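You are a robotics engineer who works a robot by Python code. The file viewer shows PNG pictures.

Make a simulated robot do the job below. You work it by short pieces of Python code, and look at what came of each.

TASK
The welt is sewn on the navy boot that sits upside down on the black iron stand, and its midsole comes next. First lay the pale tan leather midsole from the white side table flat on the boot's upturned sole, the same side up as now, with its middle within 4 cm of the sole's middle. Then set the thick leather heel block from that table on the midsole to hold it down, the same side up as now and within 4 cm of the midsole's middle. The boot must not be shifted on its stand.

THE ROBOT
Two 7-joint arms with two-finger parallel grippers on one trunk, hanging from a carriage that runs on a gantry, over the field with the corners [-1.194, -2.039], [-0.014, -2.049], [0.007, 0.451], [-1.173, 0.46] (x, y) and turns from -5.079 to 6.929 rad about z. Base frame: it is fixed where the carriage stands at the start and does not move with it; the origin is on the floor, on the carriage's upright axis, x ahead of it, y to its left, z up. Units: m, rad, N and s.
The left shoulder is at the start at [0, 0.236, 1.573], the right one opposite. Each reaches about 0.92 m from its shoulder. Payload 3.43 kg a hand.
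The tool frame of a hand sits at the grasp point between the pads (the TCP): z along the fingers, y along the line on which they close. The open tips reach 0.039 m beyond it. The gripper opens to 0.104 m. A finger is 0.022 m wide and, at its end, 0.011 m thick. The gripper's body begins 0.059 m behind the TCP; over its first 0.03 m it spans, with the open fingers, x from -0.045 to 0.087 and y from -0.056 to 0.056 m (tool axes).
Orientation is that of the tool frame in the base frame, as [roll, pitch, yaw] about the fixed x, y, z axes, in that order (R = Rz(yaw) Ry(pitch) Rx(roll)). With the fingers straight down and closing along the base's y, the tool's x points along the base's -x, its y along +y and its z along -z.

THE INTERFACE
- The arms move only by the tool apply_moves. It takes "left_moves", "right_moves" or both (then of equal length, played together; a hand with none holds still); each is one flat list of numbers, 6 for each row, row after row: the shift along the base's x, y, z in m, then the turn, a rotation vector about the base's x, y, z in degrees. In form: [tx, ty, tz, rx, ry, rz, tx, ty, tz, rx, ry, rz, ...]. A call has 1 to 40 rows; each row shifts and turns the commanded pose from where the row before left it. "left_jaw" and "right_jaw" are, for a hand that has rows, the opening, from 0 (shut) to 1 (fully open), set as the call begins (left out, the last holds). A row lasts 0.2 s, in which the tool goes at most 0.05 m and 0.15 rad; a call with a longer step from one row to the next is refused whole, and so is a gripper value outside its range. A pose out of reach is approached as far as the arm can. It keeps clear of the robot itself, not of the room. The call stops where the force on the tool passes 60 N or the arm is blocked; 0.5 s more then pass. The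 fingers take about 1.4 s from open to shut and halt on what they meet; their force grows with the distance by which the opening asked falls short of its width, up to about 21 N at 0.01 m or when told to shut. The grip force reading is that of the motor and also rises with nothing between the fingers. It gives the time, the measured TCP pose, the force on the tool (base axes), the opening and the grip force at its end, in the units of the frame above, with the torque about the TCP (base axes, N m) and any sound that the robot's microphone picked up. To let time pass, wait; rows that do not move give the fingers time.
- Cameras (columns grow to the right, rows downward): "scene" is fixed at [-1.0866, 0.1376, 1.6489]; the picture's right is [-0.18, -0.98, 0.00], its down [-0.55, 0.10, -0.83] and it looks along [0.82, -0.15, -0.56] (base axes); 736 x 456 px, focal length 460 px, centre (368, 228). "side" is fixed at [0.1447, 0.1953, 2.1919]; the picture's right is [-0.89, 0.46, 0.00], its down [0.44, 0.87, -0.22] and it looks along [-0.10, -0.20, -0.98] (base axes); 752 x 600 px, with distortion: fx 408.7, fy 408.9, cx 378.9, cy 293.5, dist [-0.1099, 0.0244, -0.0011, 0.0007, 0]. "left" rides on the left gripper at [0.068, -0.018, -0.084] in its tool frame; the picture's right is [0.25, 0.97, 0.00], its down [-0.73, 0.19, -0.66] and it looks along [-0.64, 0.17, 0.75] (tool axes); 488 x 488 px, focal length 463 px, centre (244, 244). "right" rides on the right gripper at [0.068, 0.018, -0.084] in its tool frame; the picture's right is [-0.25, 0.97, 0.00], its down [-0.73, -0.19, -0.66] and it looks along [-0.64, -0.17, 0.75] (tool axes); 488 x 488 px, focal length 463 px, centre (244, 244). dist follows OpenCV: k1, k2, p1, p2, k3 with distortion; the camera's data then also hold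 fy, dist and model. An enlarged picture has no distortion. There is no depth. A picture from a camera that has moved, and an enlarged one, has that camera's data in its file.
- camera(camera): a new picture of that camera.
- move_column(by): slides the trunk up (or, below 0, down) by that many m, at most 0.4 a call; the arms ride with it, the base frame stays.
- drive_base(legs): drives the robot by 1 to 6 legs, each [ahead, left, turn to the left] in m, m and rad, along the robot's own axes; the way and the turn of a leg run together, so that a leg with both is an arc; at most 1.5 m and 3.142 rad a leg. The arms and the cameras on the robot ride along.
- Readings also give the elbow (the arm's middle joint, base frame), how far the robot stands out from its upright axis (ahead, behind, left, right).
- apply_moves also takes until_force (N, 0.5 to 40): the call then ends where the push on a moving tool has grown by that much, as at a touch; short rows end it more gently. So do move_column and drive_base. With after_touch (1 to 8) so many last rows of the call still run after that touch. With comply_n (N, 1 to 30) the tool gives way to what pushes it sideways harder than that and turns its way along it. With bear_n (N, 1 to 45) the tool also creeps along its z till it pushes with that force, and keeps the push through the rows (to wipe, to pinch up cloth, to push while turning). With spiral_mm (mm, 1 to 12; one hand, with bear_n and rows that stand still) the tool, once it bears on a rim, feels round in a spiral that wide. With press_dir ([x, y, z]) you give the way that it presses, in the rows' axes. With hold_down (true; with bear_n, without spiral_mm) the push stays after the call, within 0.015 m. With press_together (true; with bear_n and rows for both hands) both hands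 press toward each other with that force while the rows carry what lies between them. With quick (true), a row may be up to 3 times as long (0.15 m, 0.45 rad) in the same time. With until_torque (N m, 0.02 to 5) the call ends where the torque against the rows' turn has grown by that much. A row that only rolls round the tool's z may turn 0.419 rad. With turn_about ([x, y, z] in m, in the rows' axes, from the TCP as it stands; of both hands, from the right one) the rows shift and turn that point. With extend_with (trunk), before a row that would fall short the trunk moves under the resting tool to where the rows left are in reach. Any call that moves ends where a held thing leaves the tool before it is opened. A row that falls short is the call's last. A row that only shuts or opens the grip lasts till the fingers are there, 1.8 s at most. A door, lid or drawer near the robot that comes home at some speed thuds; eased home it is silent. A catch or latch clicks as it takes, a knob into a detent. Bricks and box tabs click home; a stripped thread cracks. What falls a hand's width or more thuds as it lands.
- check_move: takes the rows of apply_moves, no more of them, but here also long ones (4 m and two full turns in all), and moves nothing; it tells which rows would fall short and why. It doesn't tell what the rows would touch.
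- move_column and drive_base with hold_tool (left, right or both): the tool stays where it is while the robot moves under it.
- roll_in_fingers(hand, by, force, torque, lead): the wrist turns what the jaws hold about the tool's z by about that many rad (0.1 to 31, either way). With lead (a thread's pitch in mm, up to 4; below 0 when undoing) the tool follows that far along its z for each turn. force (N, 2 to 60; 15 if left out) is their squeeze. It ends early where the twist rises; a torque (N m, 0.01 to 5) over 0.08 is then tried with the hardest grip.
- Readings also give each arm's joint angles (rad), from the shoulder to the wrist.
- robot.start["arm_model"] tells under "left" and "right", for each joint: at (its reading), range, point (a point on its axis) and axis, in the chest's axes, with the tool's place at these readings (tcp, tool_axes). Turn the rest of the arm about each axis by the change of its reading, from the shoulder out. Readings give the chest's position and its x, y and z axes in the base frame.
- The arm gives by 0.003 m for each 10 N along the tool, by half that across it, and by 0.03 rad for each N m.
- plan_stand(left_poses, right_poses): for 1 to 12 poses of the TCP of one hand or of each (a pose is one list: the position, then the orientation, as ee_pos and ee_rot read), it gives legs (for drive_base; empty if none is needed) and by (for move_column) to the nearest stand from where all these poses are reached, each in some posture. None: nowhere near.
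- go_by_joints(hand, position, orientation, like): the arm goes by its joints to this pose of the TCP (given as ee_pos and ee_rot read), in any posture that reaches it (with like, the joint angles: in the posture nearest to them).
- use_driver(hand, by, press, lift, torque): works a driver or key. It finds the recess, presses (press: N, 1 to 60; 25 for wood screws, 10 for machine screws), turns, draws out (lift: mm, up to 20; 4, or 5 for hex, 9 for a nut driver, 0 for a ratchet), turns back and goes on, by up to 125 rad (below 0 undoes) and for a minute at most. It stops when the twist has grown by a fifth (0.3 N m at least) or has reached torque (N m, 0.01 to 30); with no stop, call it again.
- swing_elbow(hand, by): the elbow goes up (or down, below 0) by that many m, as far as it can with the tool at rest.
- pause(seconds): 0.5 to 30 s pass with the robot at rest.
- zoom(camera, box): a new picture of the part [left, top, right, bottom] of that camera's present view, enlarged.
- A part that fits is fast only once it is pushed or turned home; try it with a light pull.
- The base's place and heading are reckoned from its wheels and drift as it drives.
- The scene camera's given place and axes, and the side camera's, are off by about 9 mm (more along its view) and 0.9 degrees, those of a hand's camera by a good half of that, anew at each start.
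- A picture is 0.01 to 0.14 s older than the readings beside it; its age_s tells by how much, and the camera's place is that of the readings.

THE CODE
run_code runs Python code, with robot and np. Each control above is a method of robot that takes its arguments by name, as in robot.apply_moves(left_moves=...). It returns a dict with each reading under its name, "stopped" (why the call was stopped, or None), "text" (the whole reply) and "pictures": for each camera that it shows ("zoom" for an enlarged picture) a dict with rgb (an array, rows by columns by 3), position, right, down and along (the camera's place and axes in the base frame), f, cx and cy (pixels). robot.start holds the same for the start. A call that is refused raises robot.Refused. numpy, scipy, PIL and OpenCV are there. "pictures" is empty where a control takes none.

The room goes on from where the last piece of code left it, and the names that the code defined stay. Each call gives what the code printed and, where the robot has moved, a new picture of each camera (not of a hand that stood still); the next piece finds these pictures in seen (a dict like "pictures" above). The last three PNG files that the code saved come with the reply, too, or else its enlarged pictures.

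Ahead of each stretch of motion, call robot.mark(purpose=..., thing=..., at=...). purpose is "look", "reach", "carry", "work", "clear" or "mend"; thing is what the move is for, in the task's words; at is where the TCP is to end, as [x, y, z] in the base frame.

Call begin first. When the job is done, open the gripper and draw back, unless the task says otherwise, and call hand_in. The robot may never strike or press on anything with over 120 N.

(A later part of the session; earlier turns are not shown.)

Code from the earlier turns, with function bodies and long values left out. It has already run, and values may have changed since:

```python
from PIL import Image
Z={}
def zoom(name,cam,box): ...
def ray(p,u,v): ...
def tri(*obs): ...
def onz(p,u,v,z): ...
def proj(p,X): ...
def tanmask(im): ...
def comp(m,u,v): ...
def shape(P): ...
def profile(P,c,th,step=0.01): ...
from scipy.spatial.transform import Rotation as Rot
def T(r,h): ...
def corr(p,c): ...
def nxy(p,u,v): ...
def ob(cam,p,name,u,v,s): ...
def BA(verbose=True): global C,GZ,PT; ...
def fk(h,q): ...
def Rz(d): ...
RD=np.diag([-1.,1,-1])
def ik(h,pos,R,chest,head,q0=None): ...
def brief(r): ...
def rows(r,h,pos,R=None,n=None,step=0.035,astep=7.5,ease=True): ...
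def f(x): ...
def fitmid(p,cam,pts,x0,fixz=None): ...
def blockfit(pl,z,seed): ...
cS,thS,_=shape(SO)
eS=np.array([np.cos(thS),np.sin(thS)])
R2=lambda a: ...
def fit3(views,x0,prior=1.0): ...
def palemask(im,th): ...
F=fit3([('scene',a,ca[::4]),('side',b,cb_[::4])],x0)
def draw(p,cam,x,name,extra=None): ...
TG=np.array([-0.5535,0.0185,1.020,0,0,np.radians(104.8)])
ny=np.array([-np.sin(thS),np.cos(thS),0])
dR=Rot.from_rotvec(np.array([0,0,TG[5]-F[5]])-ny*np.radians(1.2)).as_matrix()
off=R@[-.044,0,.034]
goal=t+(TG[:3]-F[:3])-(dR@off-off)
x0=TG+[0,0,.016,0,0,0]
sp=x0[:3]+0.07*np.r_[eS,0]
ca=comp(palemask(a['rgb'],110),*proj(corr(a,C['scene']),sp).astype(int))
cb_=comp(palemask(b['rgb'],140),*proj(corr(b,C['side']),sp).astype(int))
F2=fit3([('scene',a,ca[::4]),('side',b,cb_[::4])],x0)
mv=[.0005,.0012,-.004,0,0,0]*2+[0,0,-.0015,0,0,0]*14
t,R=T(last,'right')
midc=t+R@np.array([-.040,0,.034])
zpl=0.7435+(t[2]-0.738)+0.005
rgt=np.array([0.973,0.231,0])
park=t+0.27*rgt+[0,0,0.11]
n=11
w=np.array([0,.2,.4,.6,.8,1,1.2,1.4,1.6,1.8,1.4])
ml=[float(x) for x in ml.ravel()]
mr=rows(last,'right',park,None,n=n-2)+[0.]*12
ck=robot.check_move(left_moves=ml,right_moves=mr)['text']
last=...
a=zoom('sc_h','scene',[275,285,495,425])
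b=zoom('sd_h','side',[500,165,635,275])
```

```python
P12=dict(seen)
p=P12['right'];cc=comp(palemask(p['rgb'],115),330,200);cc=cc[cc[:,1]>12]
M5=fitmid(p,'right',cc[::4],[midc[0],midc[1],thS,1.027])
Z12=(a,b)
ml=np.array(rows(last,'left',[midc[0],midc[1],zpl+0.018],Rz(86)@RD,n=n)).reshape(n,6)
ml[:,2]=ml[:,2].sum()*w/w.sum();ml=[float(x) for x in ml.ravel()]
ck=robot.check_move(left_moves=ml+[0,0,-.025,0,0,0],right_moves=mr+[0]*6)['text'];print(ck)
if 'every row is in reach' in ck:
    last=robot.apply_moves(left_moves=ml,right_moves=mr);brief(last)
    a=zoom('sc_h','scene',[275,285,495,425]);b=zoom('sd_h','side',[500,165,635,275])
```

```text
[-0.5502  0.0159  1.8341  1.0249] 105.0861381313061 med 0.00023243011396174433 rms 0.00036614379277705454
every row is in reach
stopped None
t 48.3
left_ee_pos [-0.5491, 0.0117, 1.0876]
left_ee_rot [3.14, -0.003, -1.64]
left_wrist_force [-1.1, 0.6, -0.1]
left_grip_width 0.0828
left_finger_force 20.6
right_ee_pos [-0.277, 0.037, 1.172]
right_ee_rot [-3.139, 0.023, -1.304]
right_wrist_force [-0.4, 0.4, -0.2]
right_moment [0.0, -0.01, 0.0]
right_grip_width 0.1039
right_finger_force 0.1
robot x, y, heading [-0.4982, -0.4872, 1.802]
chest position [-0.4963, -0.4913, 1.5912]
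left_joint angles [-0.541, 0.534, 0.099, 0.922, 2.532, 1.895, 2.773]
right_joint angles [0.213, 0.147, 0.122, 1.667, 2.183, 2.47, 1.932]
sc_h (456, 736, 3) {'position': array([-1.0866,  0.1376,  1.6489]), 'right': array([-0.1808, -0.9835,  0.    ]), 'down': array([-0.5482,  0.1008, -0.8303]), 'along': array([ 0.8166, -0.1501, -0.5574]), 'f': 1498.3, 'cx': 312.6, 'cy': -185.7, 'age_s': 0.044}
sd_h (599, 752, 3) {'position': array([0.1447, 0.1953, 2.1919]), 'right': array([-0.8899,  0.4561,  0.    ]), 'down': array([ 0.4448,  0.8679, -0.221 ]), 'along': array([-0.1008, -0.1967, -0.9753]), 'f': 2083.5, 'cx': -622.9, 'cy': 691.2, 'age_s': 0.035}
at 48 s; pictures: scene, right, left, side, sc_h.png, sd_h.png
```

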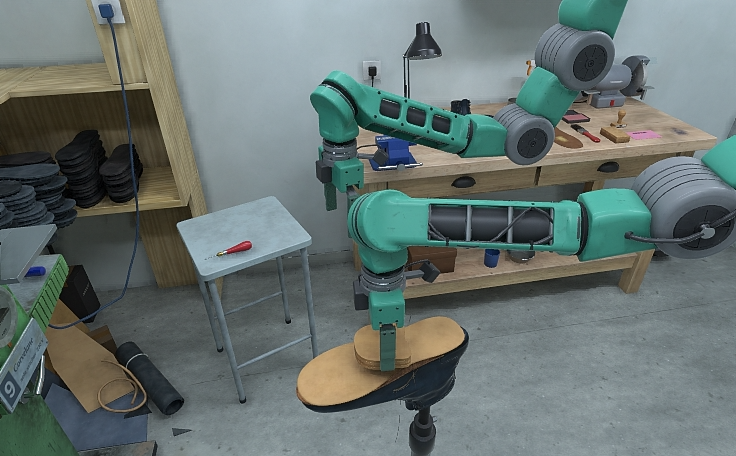

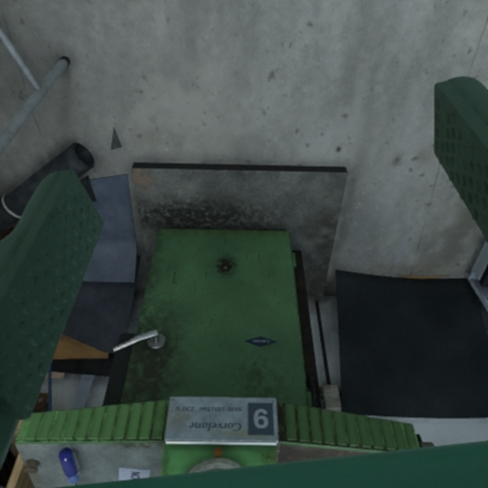

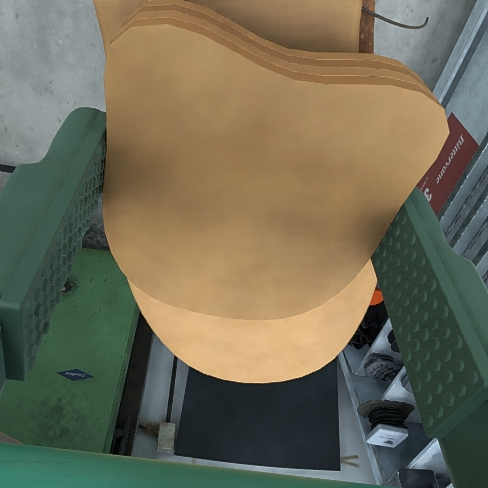

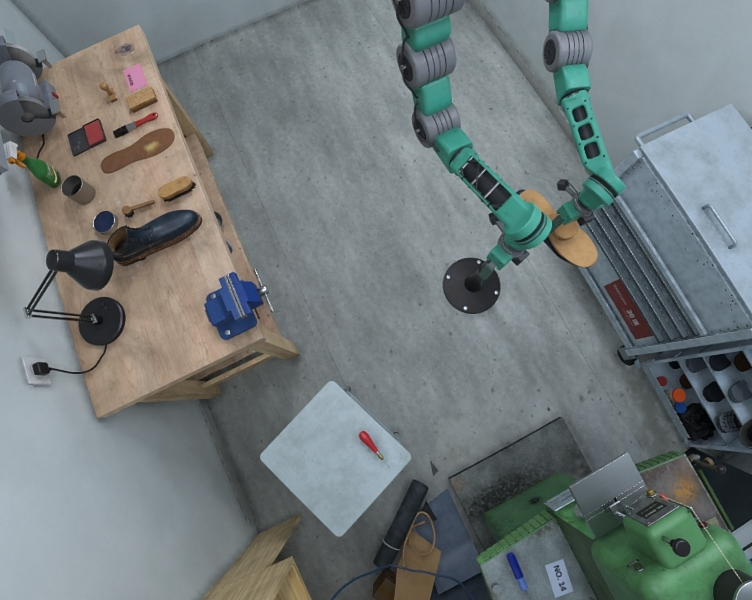

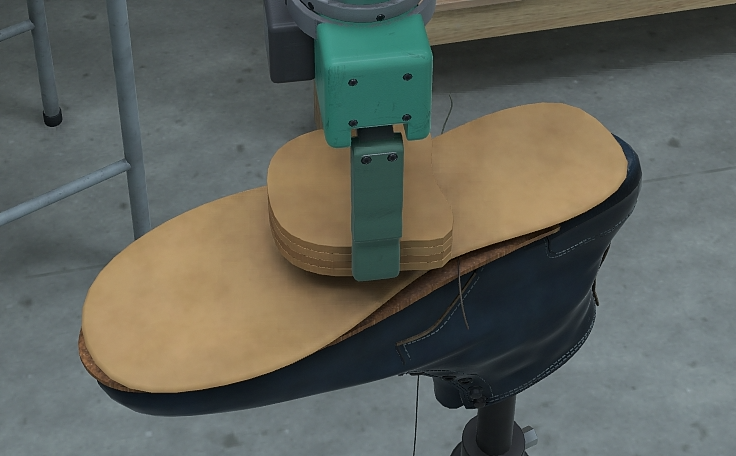

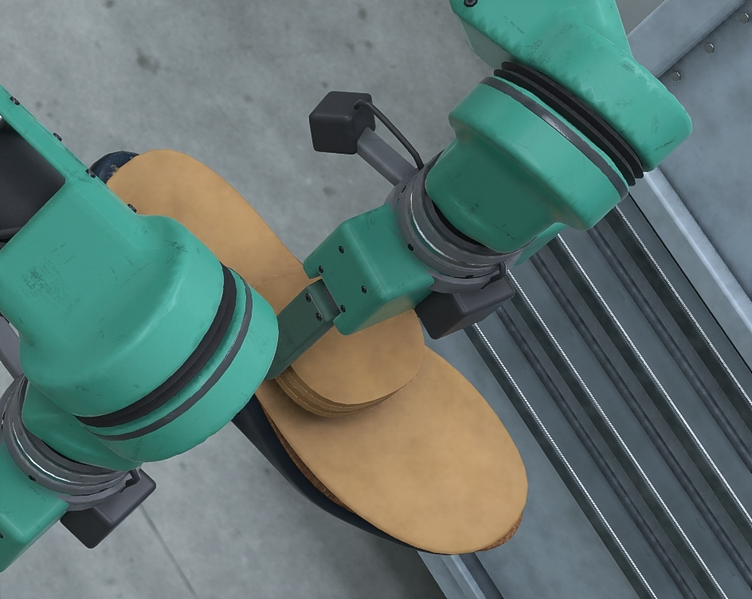

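```python
mv=[0,0,-.005,0,0,0]*2+[0,0,-.0015,0,0,0]*13
last=robot.apply_moves(left_moves=mv,until_force=3);brief(last)
a=zoom('sc_h','scene',[275,285,495,425])
```

```text
stopped stopped in row 10 (left hand): the force on the tool changed by as much as was asked; the commanded pose now lies on the row's line, as far along as the tool got
t 50.7
left_ee_pos [-0.5503, 0.0135, 1.0704]
left_ee_rot [3.14, -0.005, -1.64]
left_wrist_force [-1.0, -0.9, 0.1]
left_grip_width 0.0828
left_finger_force 21.4
right_ee_pos [-0.2769, 0.037, 1.1719]
right_ee_rot [-3.139, 0.023, -1.304]
right_wrist_force [-0.1, 0.7, -0.1]
right_moment [0.0, -0.01, 0.0]
right_grip_width 0.1039
right_finger_force 0.0
robot x, y, heading [-0.4982, -0.4872, 1.802]
chest position [-0.4962, -0.4912, 1.5912]
left_joint angles [-0.539, 0.564, 0.068, 0.874, 2.567, 1.827, 2.805]
right_joint angles [0.213, 0.147, 0.122, 1.667, 2.183, 2.47, 1.932]
sc_h (456, 736, 3) {'position': array([-1.0866,  0.1376,  1.6489]), 'right': array([-0.1808, -0.9835,  0.    ]), 'down': array([-0.5482,  0.1008, -0.8303]), 'along': array([ 0.8166, -0.1501, -0.5574]), 'f': 1498.3, 'cx': 312.6, 'cy': -185.7, 'age_s': 0.032}
at 51 s; pictures: scene, left, side, sc_h.png
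```

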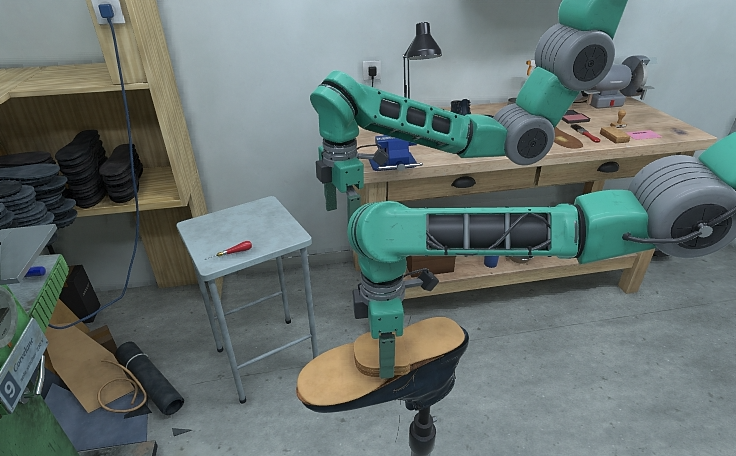

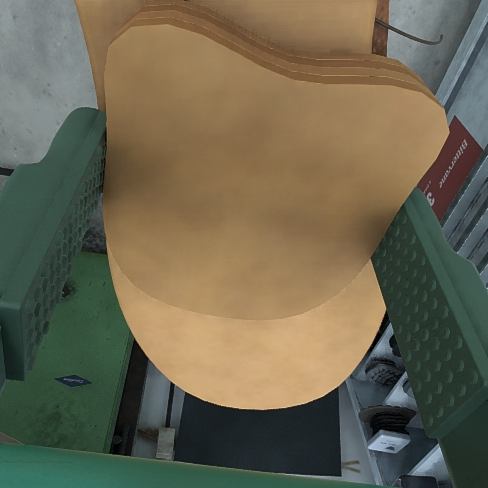

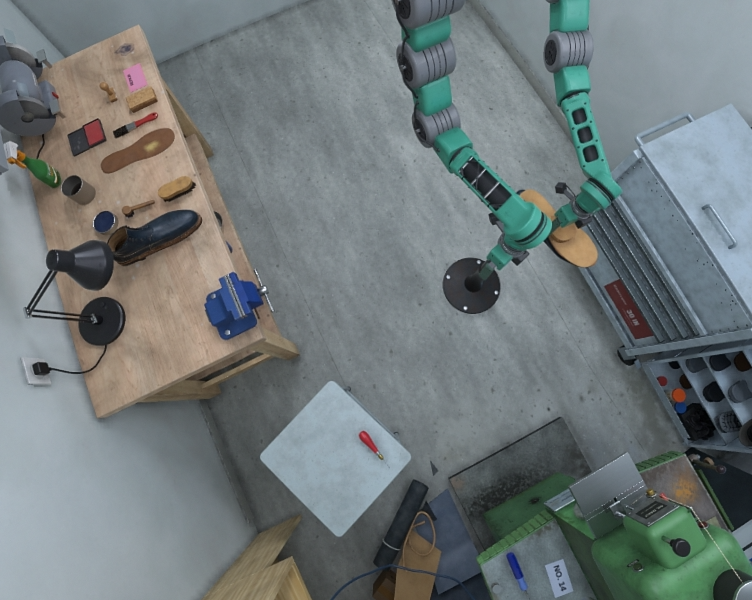

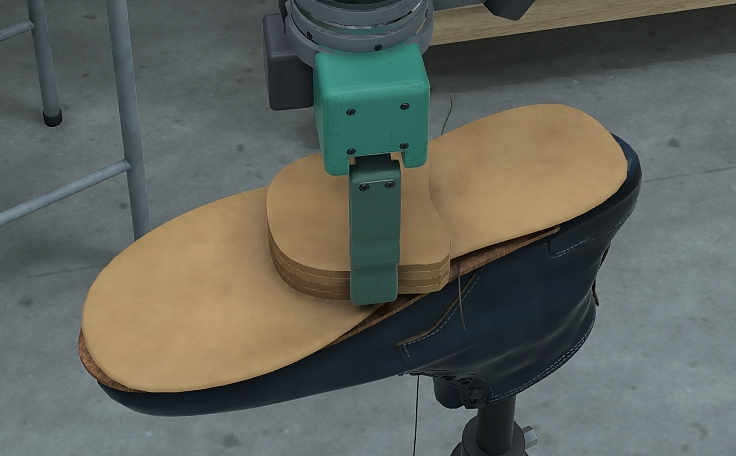

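```python
t,_=T(last,'left')
mv=[0,0,.015,0,0,0, 0,0,.03,0,0,0, -.005,-.01,.03,0,0,0, -.015,-.025,.025,0,0,0, -.025,-.03,.015,0,0,0, -.025,-.03,.008,0,0,0, -.015,-.018,0,0,0,0]
end=t+np.array(mv).reshape(-1,6)[:,:3].sum(0)
print(robot.check_move(left_moves=mv)['text'])
robot.mark(purpose='clear',thing='thick leather heel block',at=[float(x) for x in end])
last=robot.apply_moves(left_moves=[0]*6,left_jaw=1.0);print(last['left_grip_width'])
last=robot.apply_moves(left_moves=mv);print(last['text'])
a=zoom('sc_end','scene',[285,305,485,445]);b=zoom('sd_end','side',[500,175,620,275])
Image.fromarray(((a['rgb'].astype(int)+Z['sc_boot']['rgb'])//2).astype(np.uint8)).save('blend.png')
sp=TG[:3]+0.09*np.r_[eS,0]
ca=comp(palemask(a['rgb'],110),*proj(corr(a,C['scene']),sp).astype(int));cb_=comp(palemask(b['rgb'],115),*proj(corr(b,C['side']),sp).astype(int))
F3=fit3([('scene',a,ca[::4]),('side',b,cb_[::4])],TG);print('midsole - sole',F3[:2]-cS)
qa=corr(a,C['scene']);print('midsole middle at block-top height in scene zoom',proj(qa,F3[:3]+[0,0,.025]))
```

```text
every row is in reach
0.1043
t: 53.6
left_ee_pos: [-0.6334, -0.0996, 1.1954]
left_ee_rot: [-3.139, 0.001, -1.638]
left_wrist_force: [0.5, -0.1, 0.1]
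left_moment: [-0.01, 0.0, 0.0]
left_grip_width: 0.1043
left_finger_force: 0.1
left_joint angles: [-0.436, -0.066, 0.511, 1.515, 2.107, 2.566, 2.243]
left_elbow: [-0.7079, -0.4502, 1.3036]
right_ee_pos: [-0.2768, 0.0371, 1.1721]
right_ee_rot: [-3.139, 0.023, -1.304]
right_wrist_force: [0.3, 0.9, -0.6]
right_moment: [-0.02, 0.02, 0.02]
right_grip_width: 0.1039
right_finger_force: 0.1
right_joint angles: [0.213, 0.147, 0.122, 1.667, 2.183, 2.47, 1.932]
right_elbow: [-0.2656, -0.3318, 1.2866]
left joints allow a turn about the tool's z of: [5.585, -0.873]
trunk travel left (down, up): [-0.605, 0.035]
robot x, y, heading: [-0.4982, -0.4871, 1.802]
stands out: [0.517, 0.095, 0.33, 0.402]
chest position: [-0.4962, -0.4912, 1.5912]
chest axes: [[-0.2312, 0.9729, 0.0001], [-0.9729, -0.2312, -0.0001], [-0.0001, -0.0001, 1.0]]
sc_end (456, 736, 3) {'position': array([-1.0866,  0.1376,  1.6489]), 'right': array([-0.1808, -0.9835,  0.    ]), 'down': array([-0.5482,  0.1008, -0.8303]), 'along': array([ 0.8166, -0.1501, -0.5574]), 'f': 1498.3, 'cx': 312.6, 'cy': -250.8, 'age_s': 0.021}
sd_end (599, 752, 3) {'position': array([0.1447, 0.1953, 2.1919]), 'right': array([-0.8899,  0.4561,  0.    ]), 'down': array([ 0.4448,  0.8679, -0.221 ]), 'along': array([-0.1008, -0.1967, -0.9753]), 'f': 2328.6, 'cx': -690.8, 'cy': 705.0, 'age_s': 0.046}
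fit [-0.5529  0.0207  1.0227] [ -1.0249   0.6894 104.8561] med 0.0005148548972198736
midsole - sole [ 0.0021 -0.    ]
midsole middle at block-top height in scene zoom [352.3699 136.9589]
at 54 s; pictures: scene, left, side, sc_end.png, sd_end.png, blend.png
```

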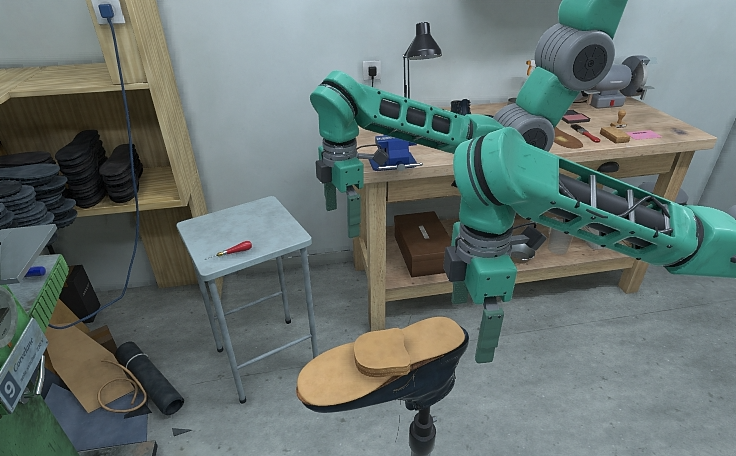

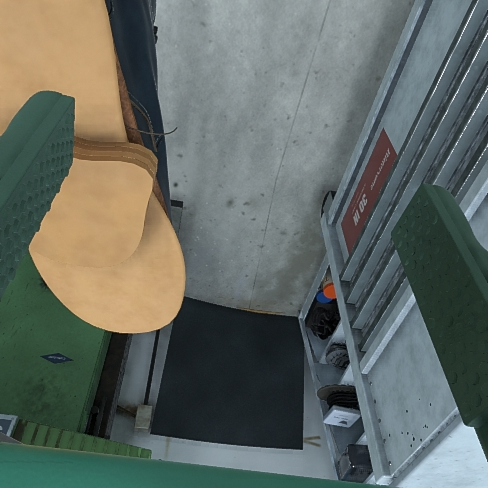

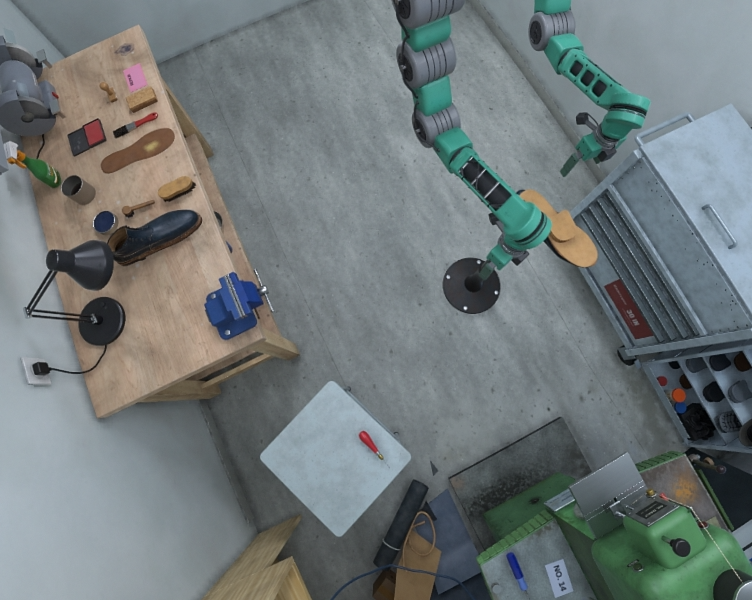

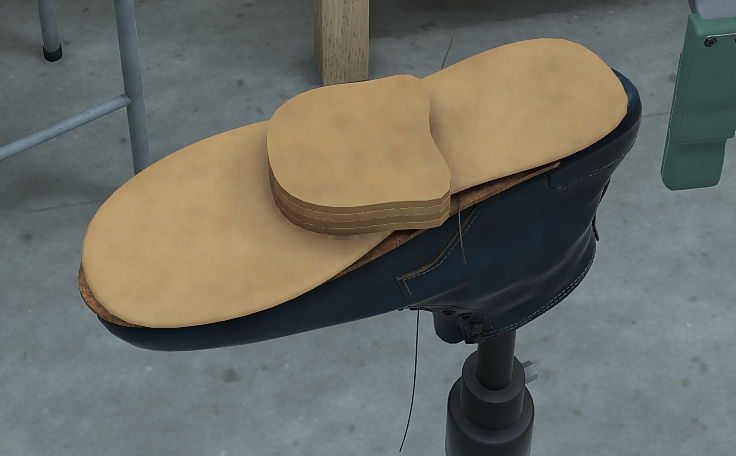

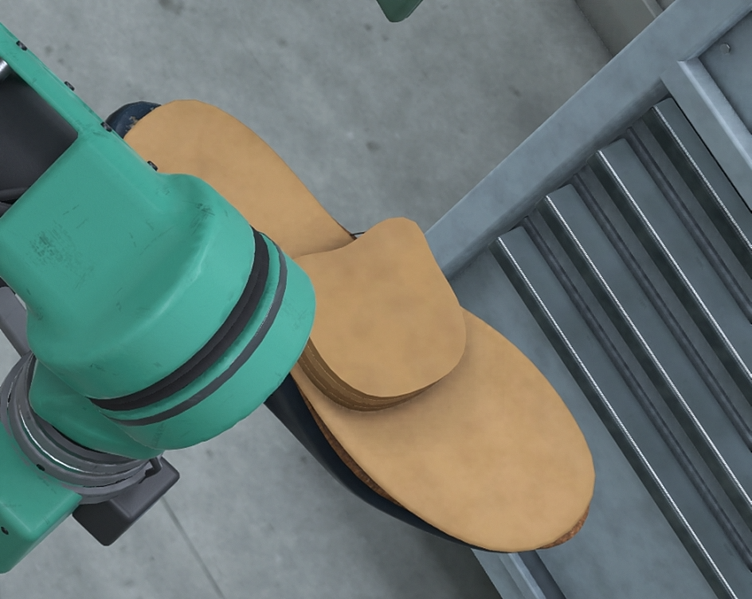

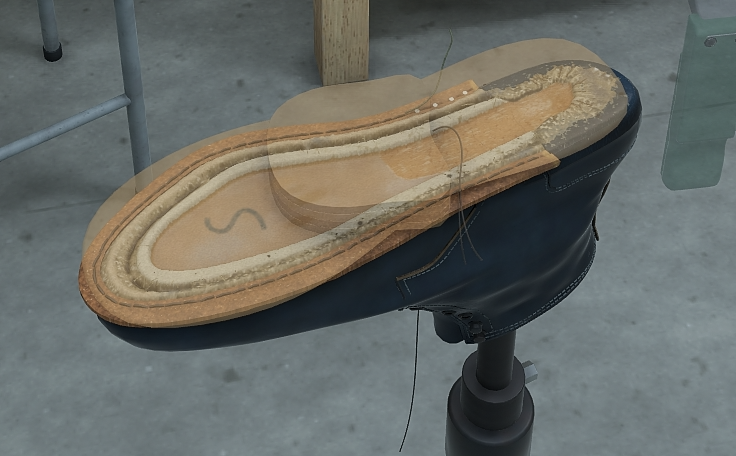

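Request:
hand_in()

```text
Handed in.
```

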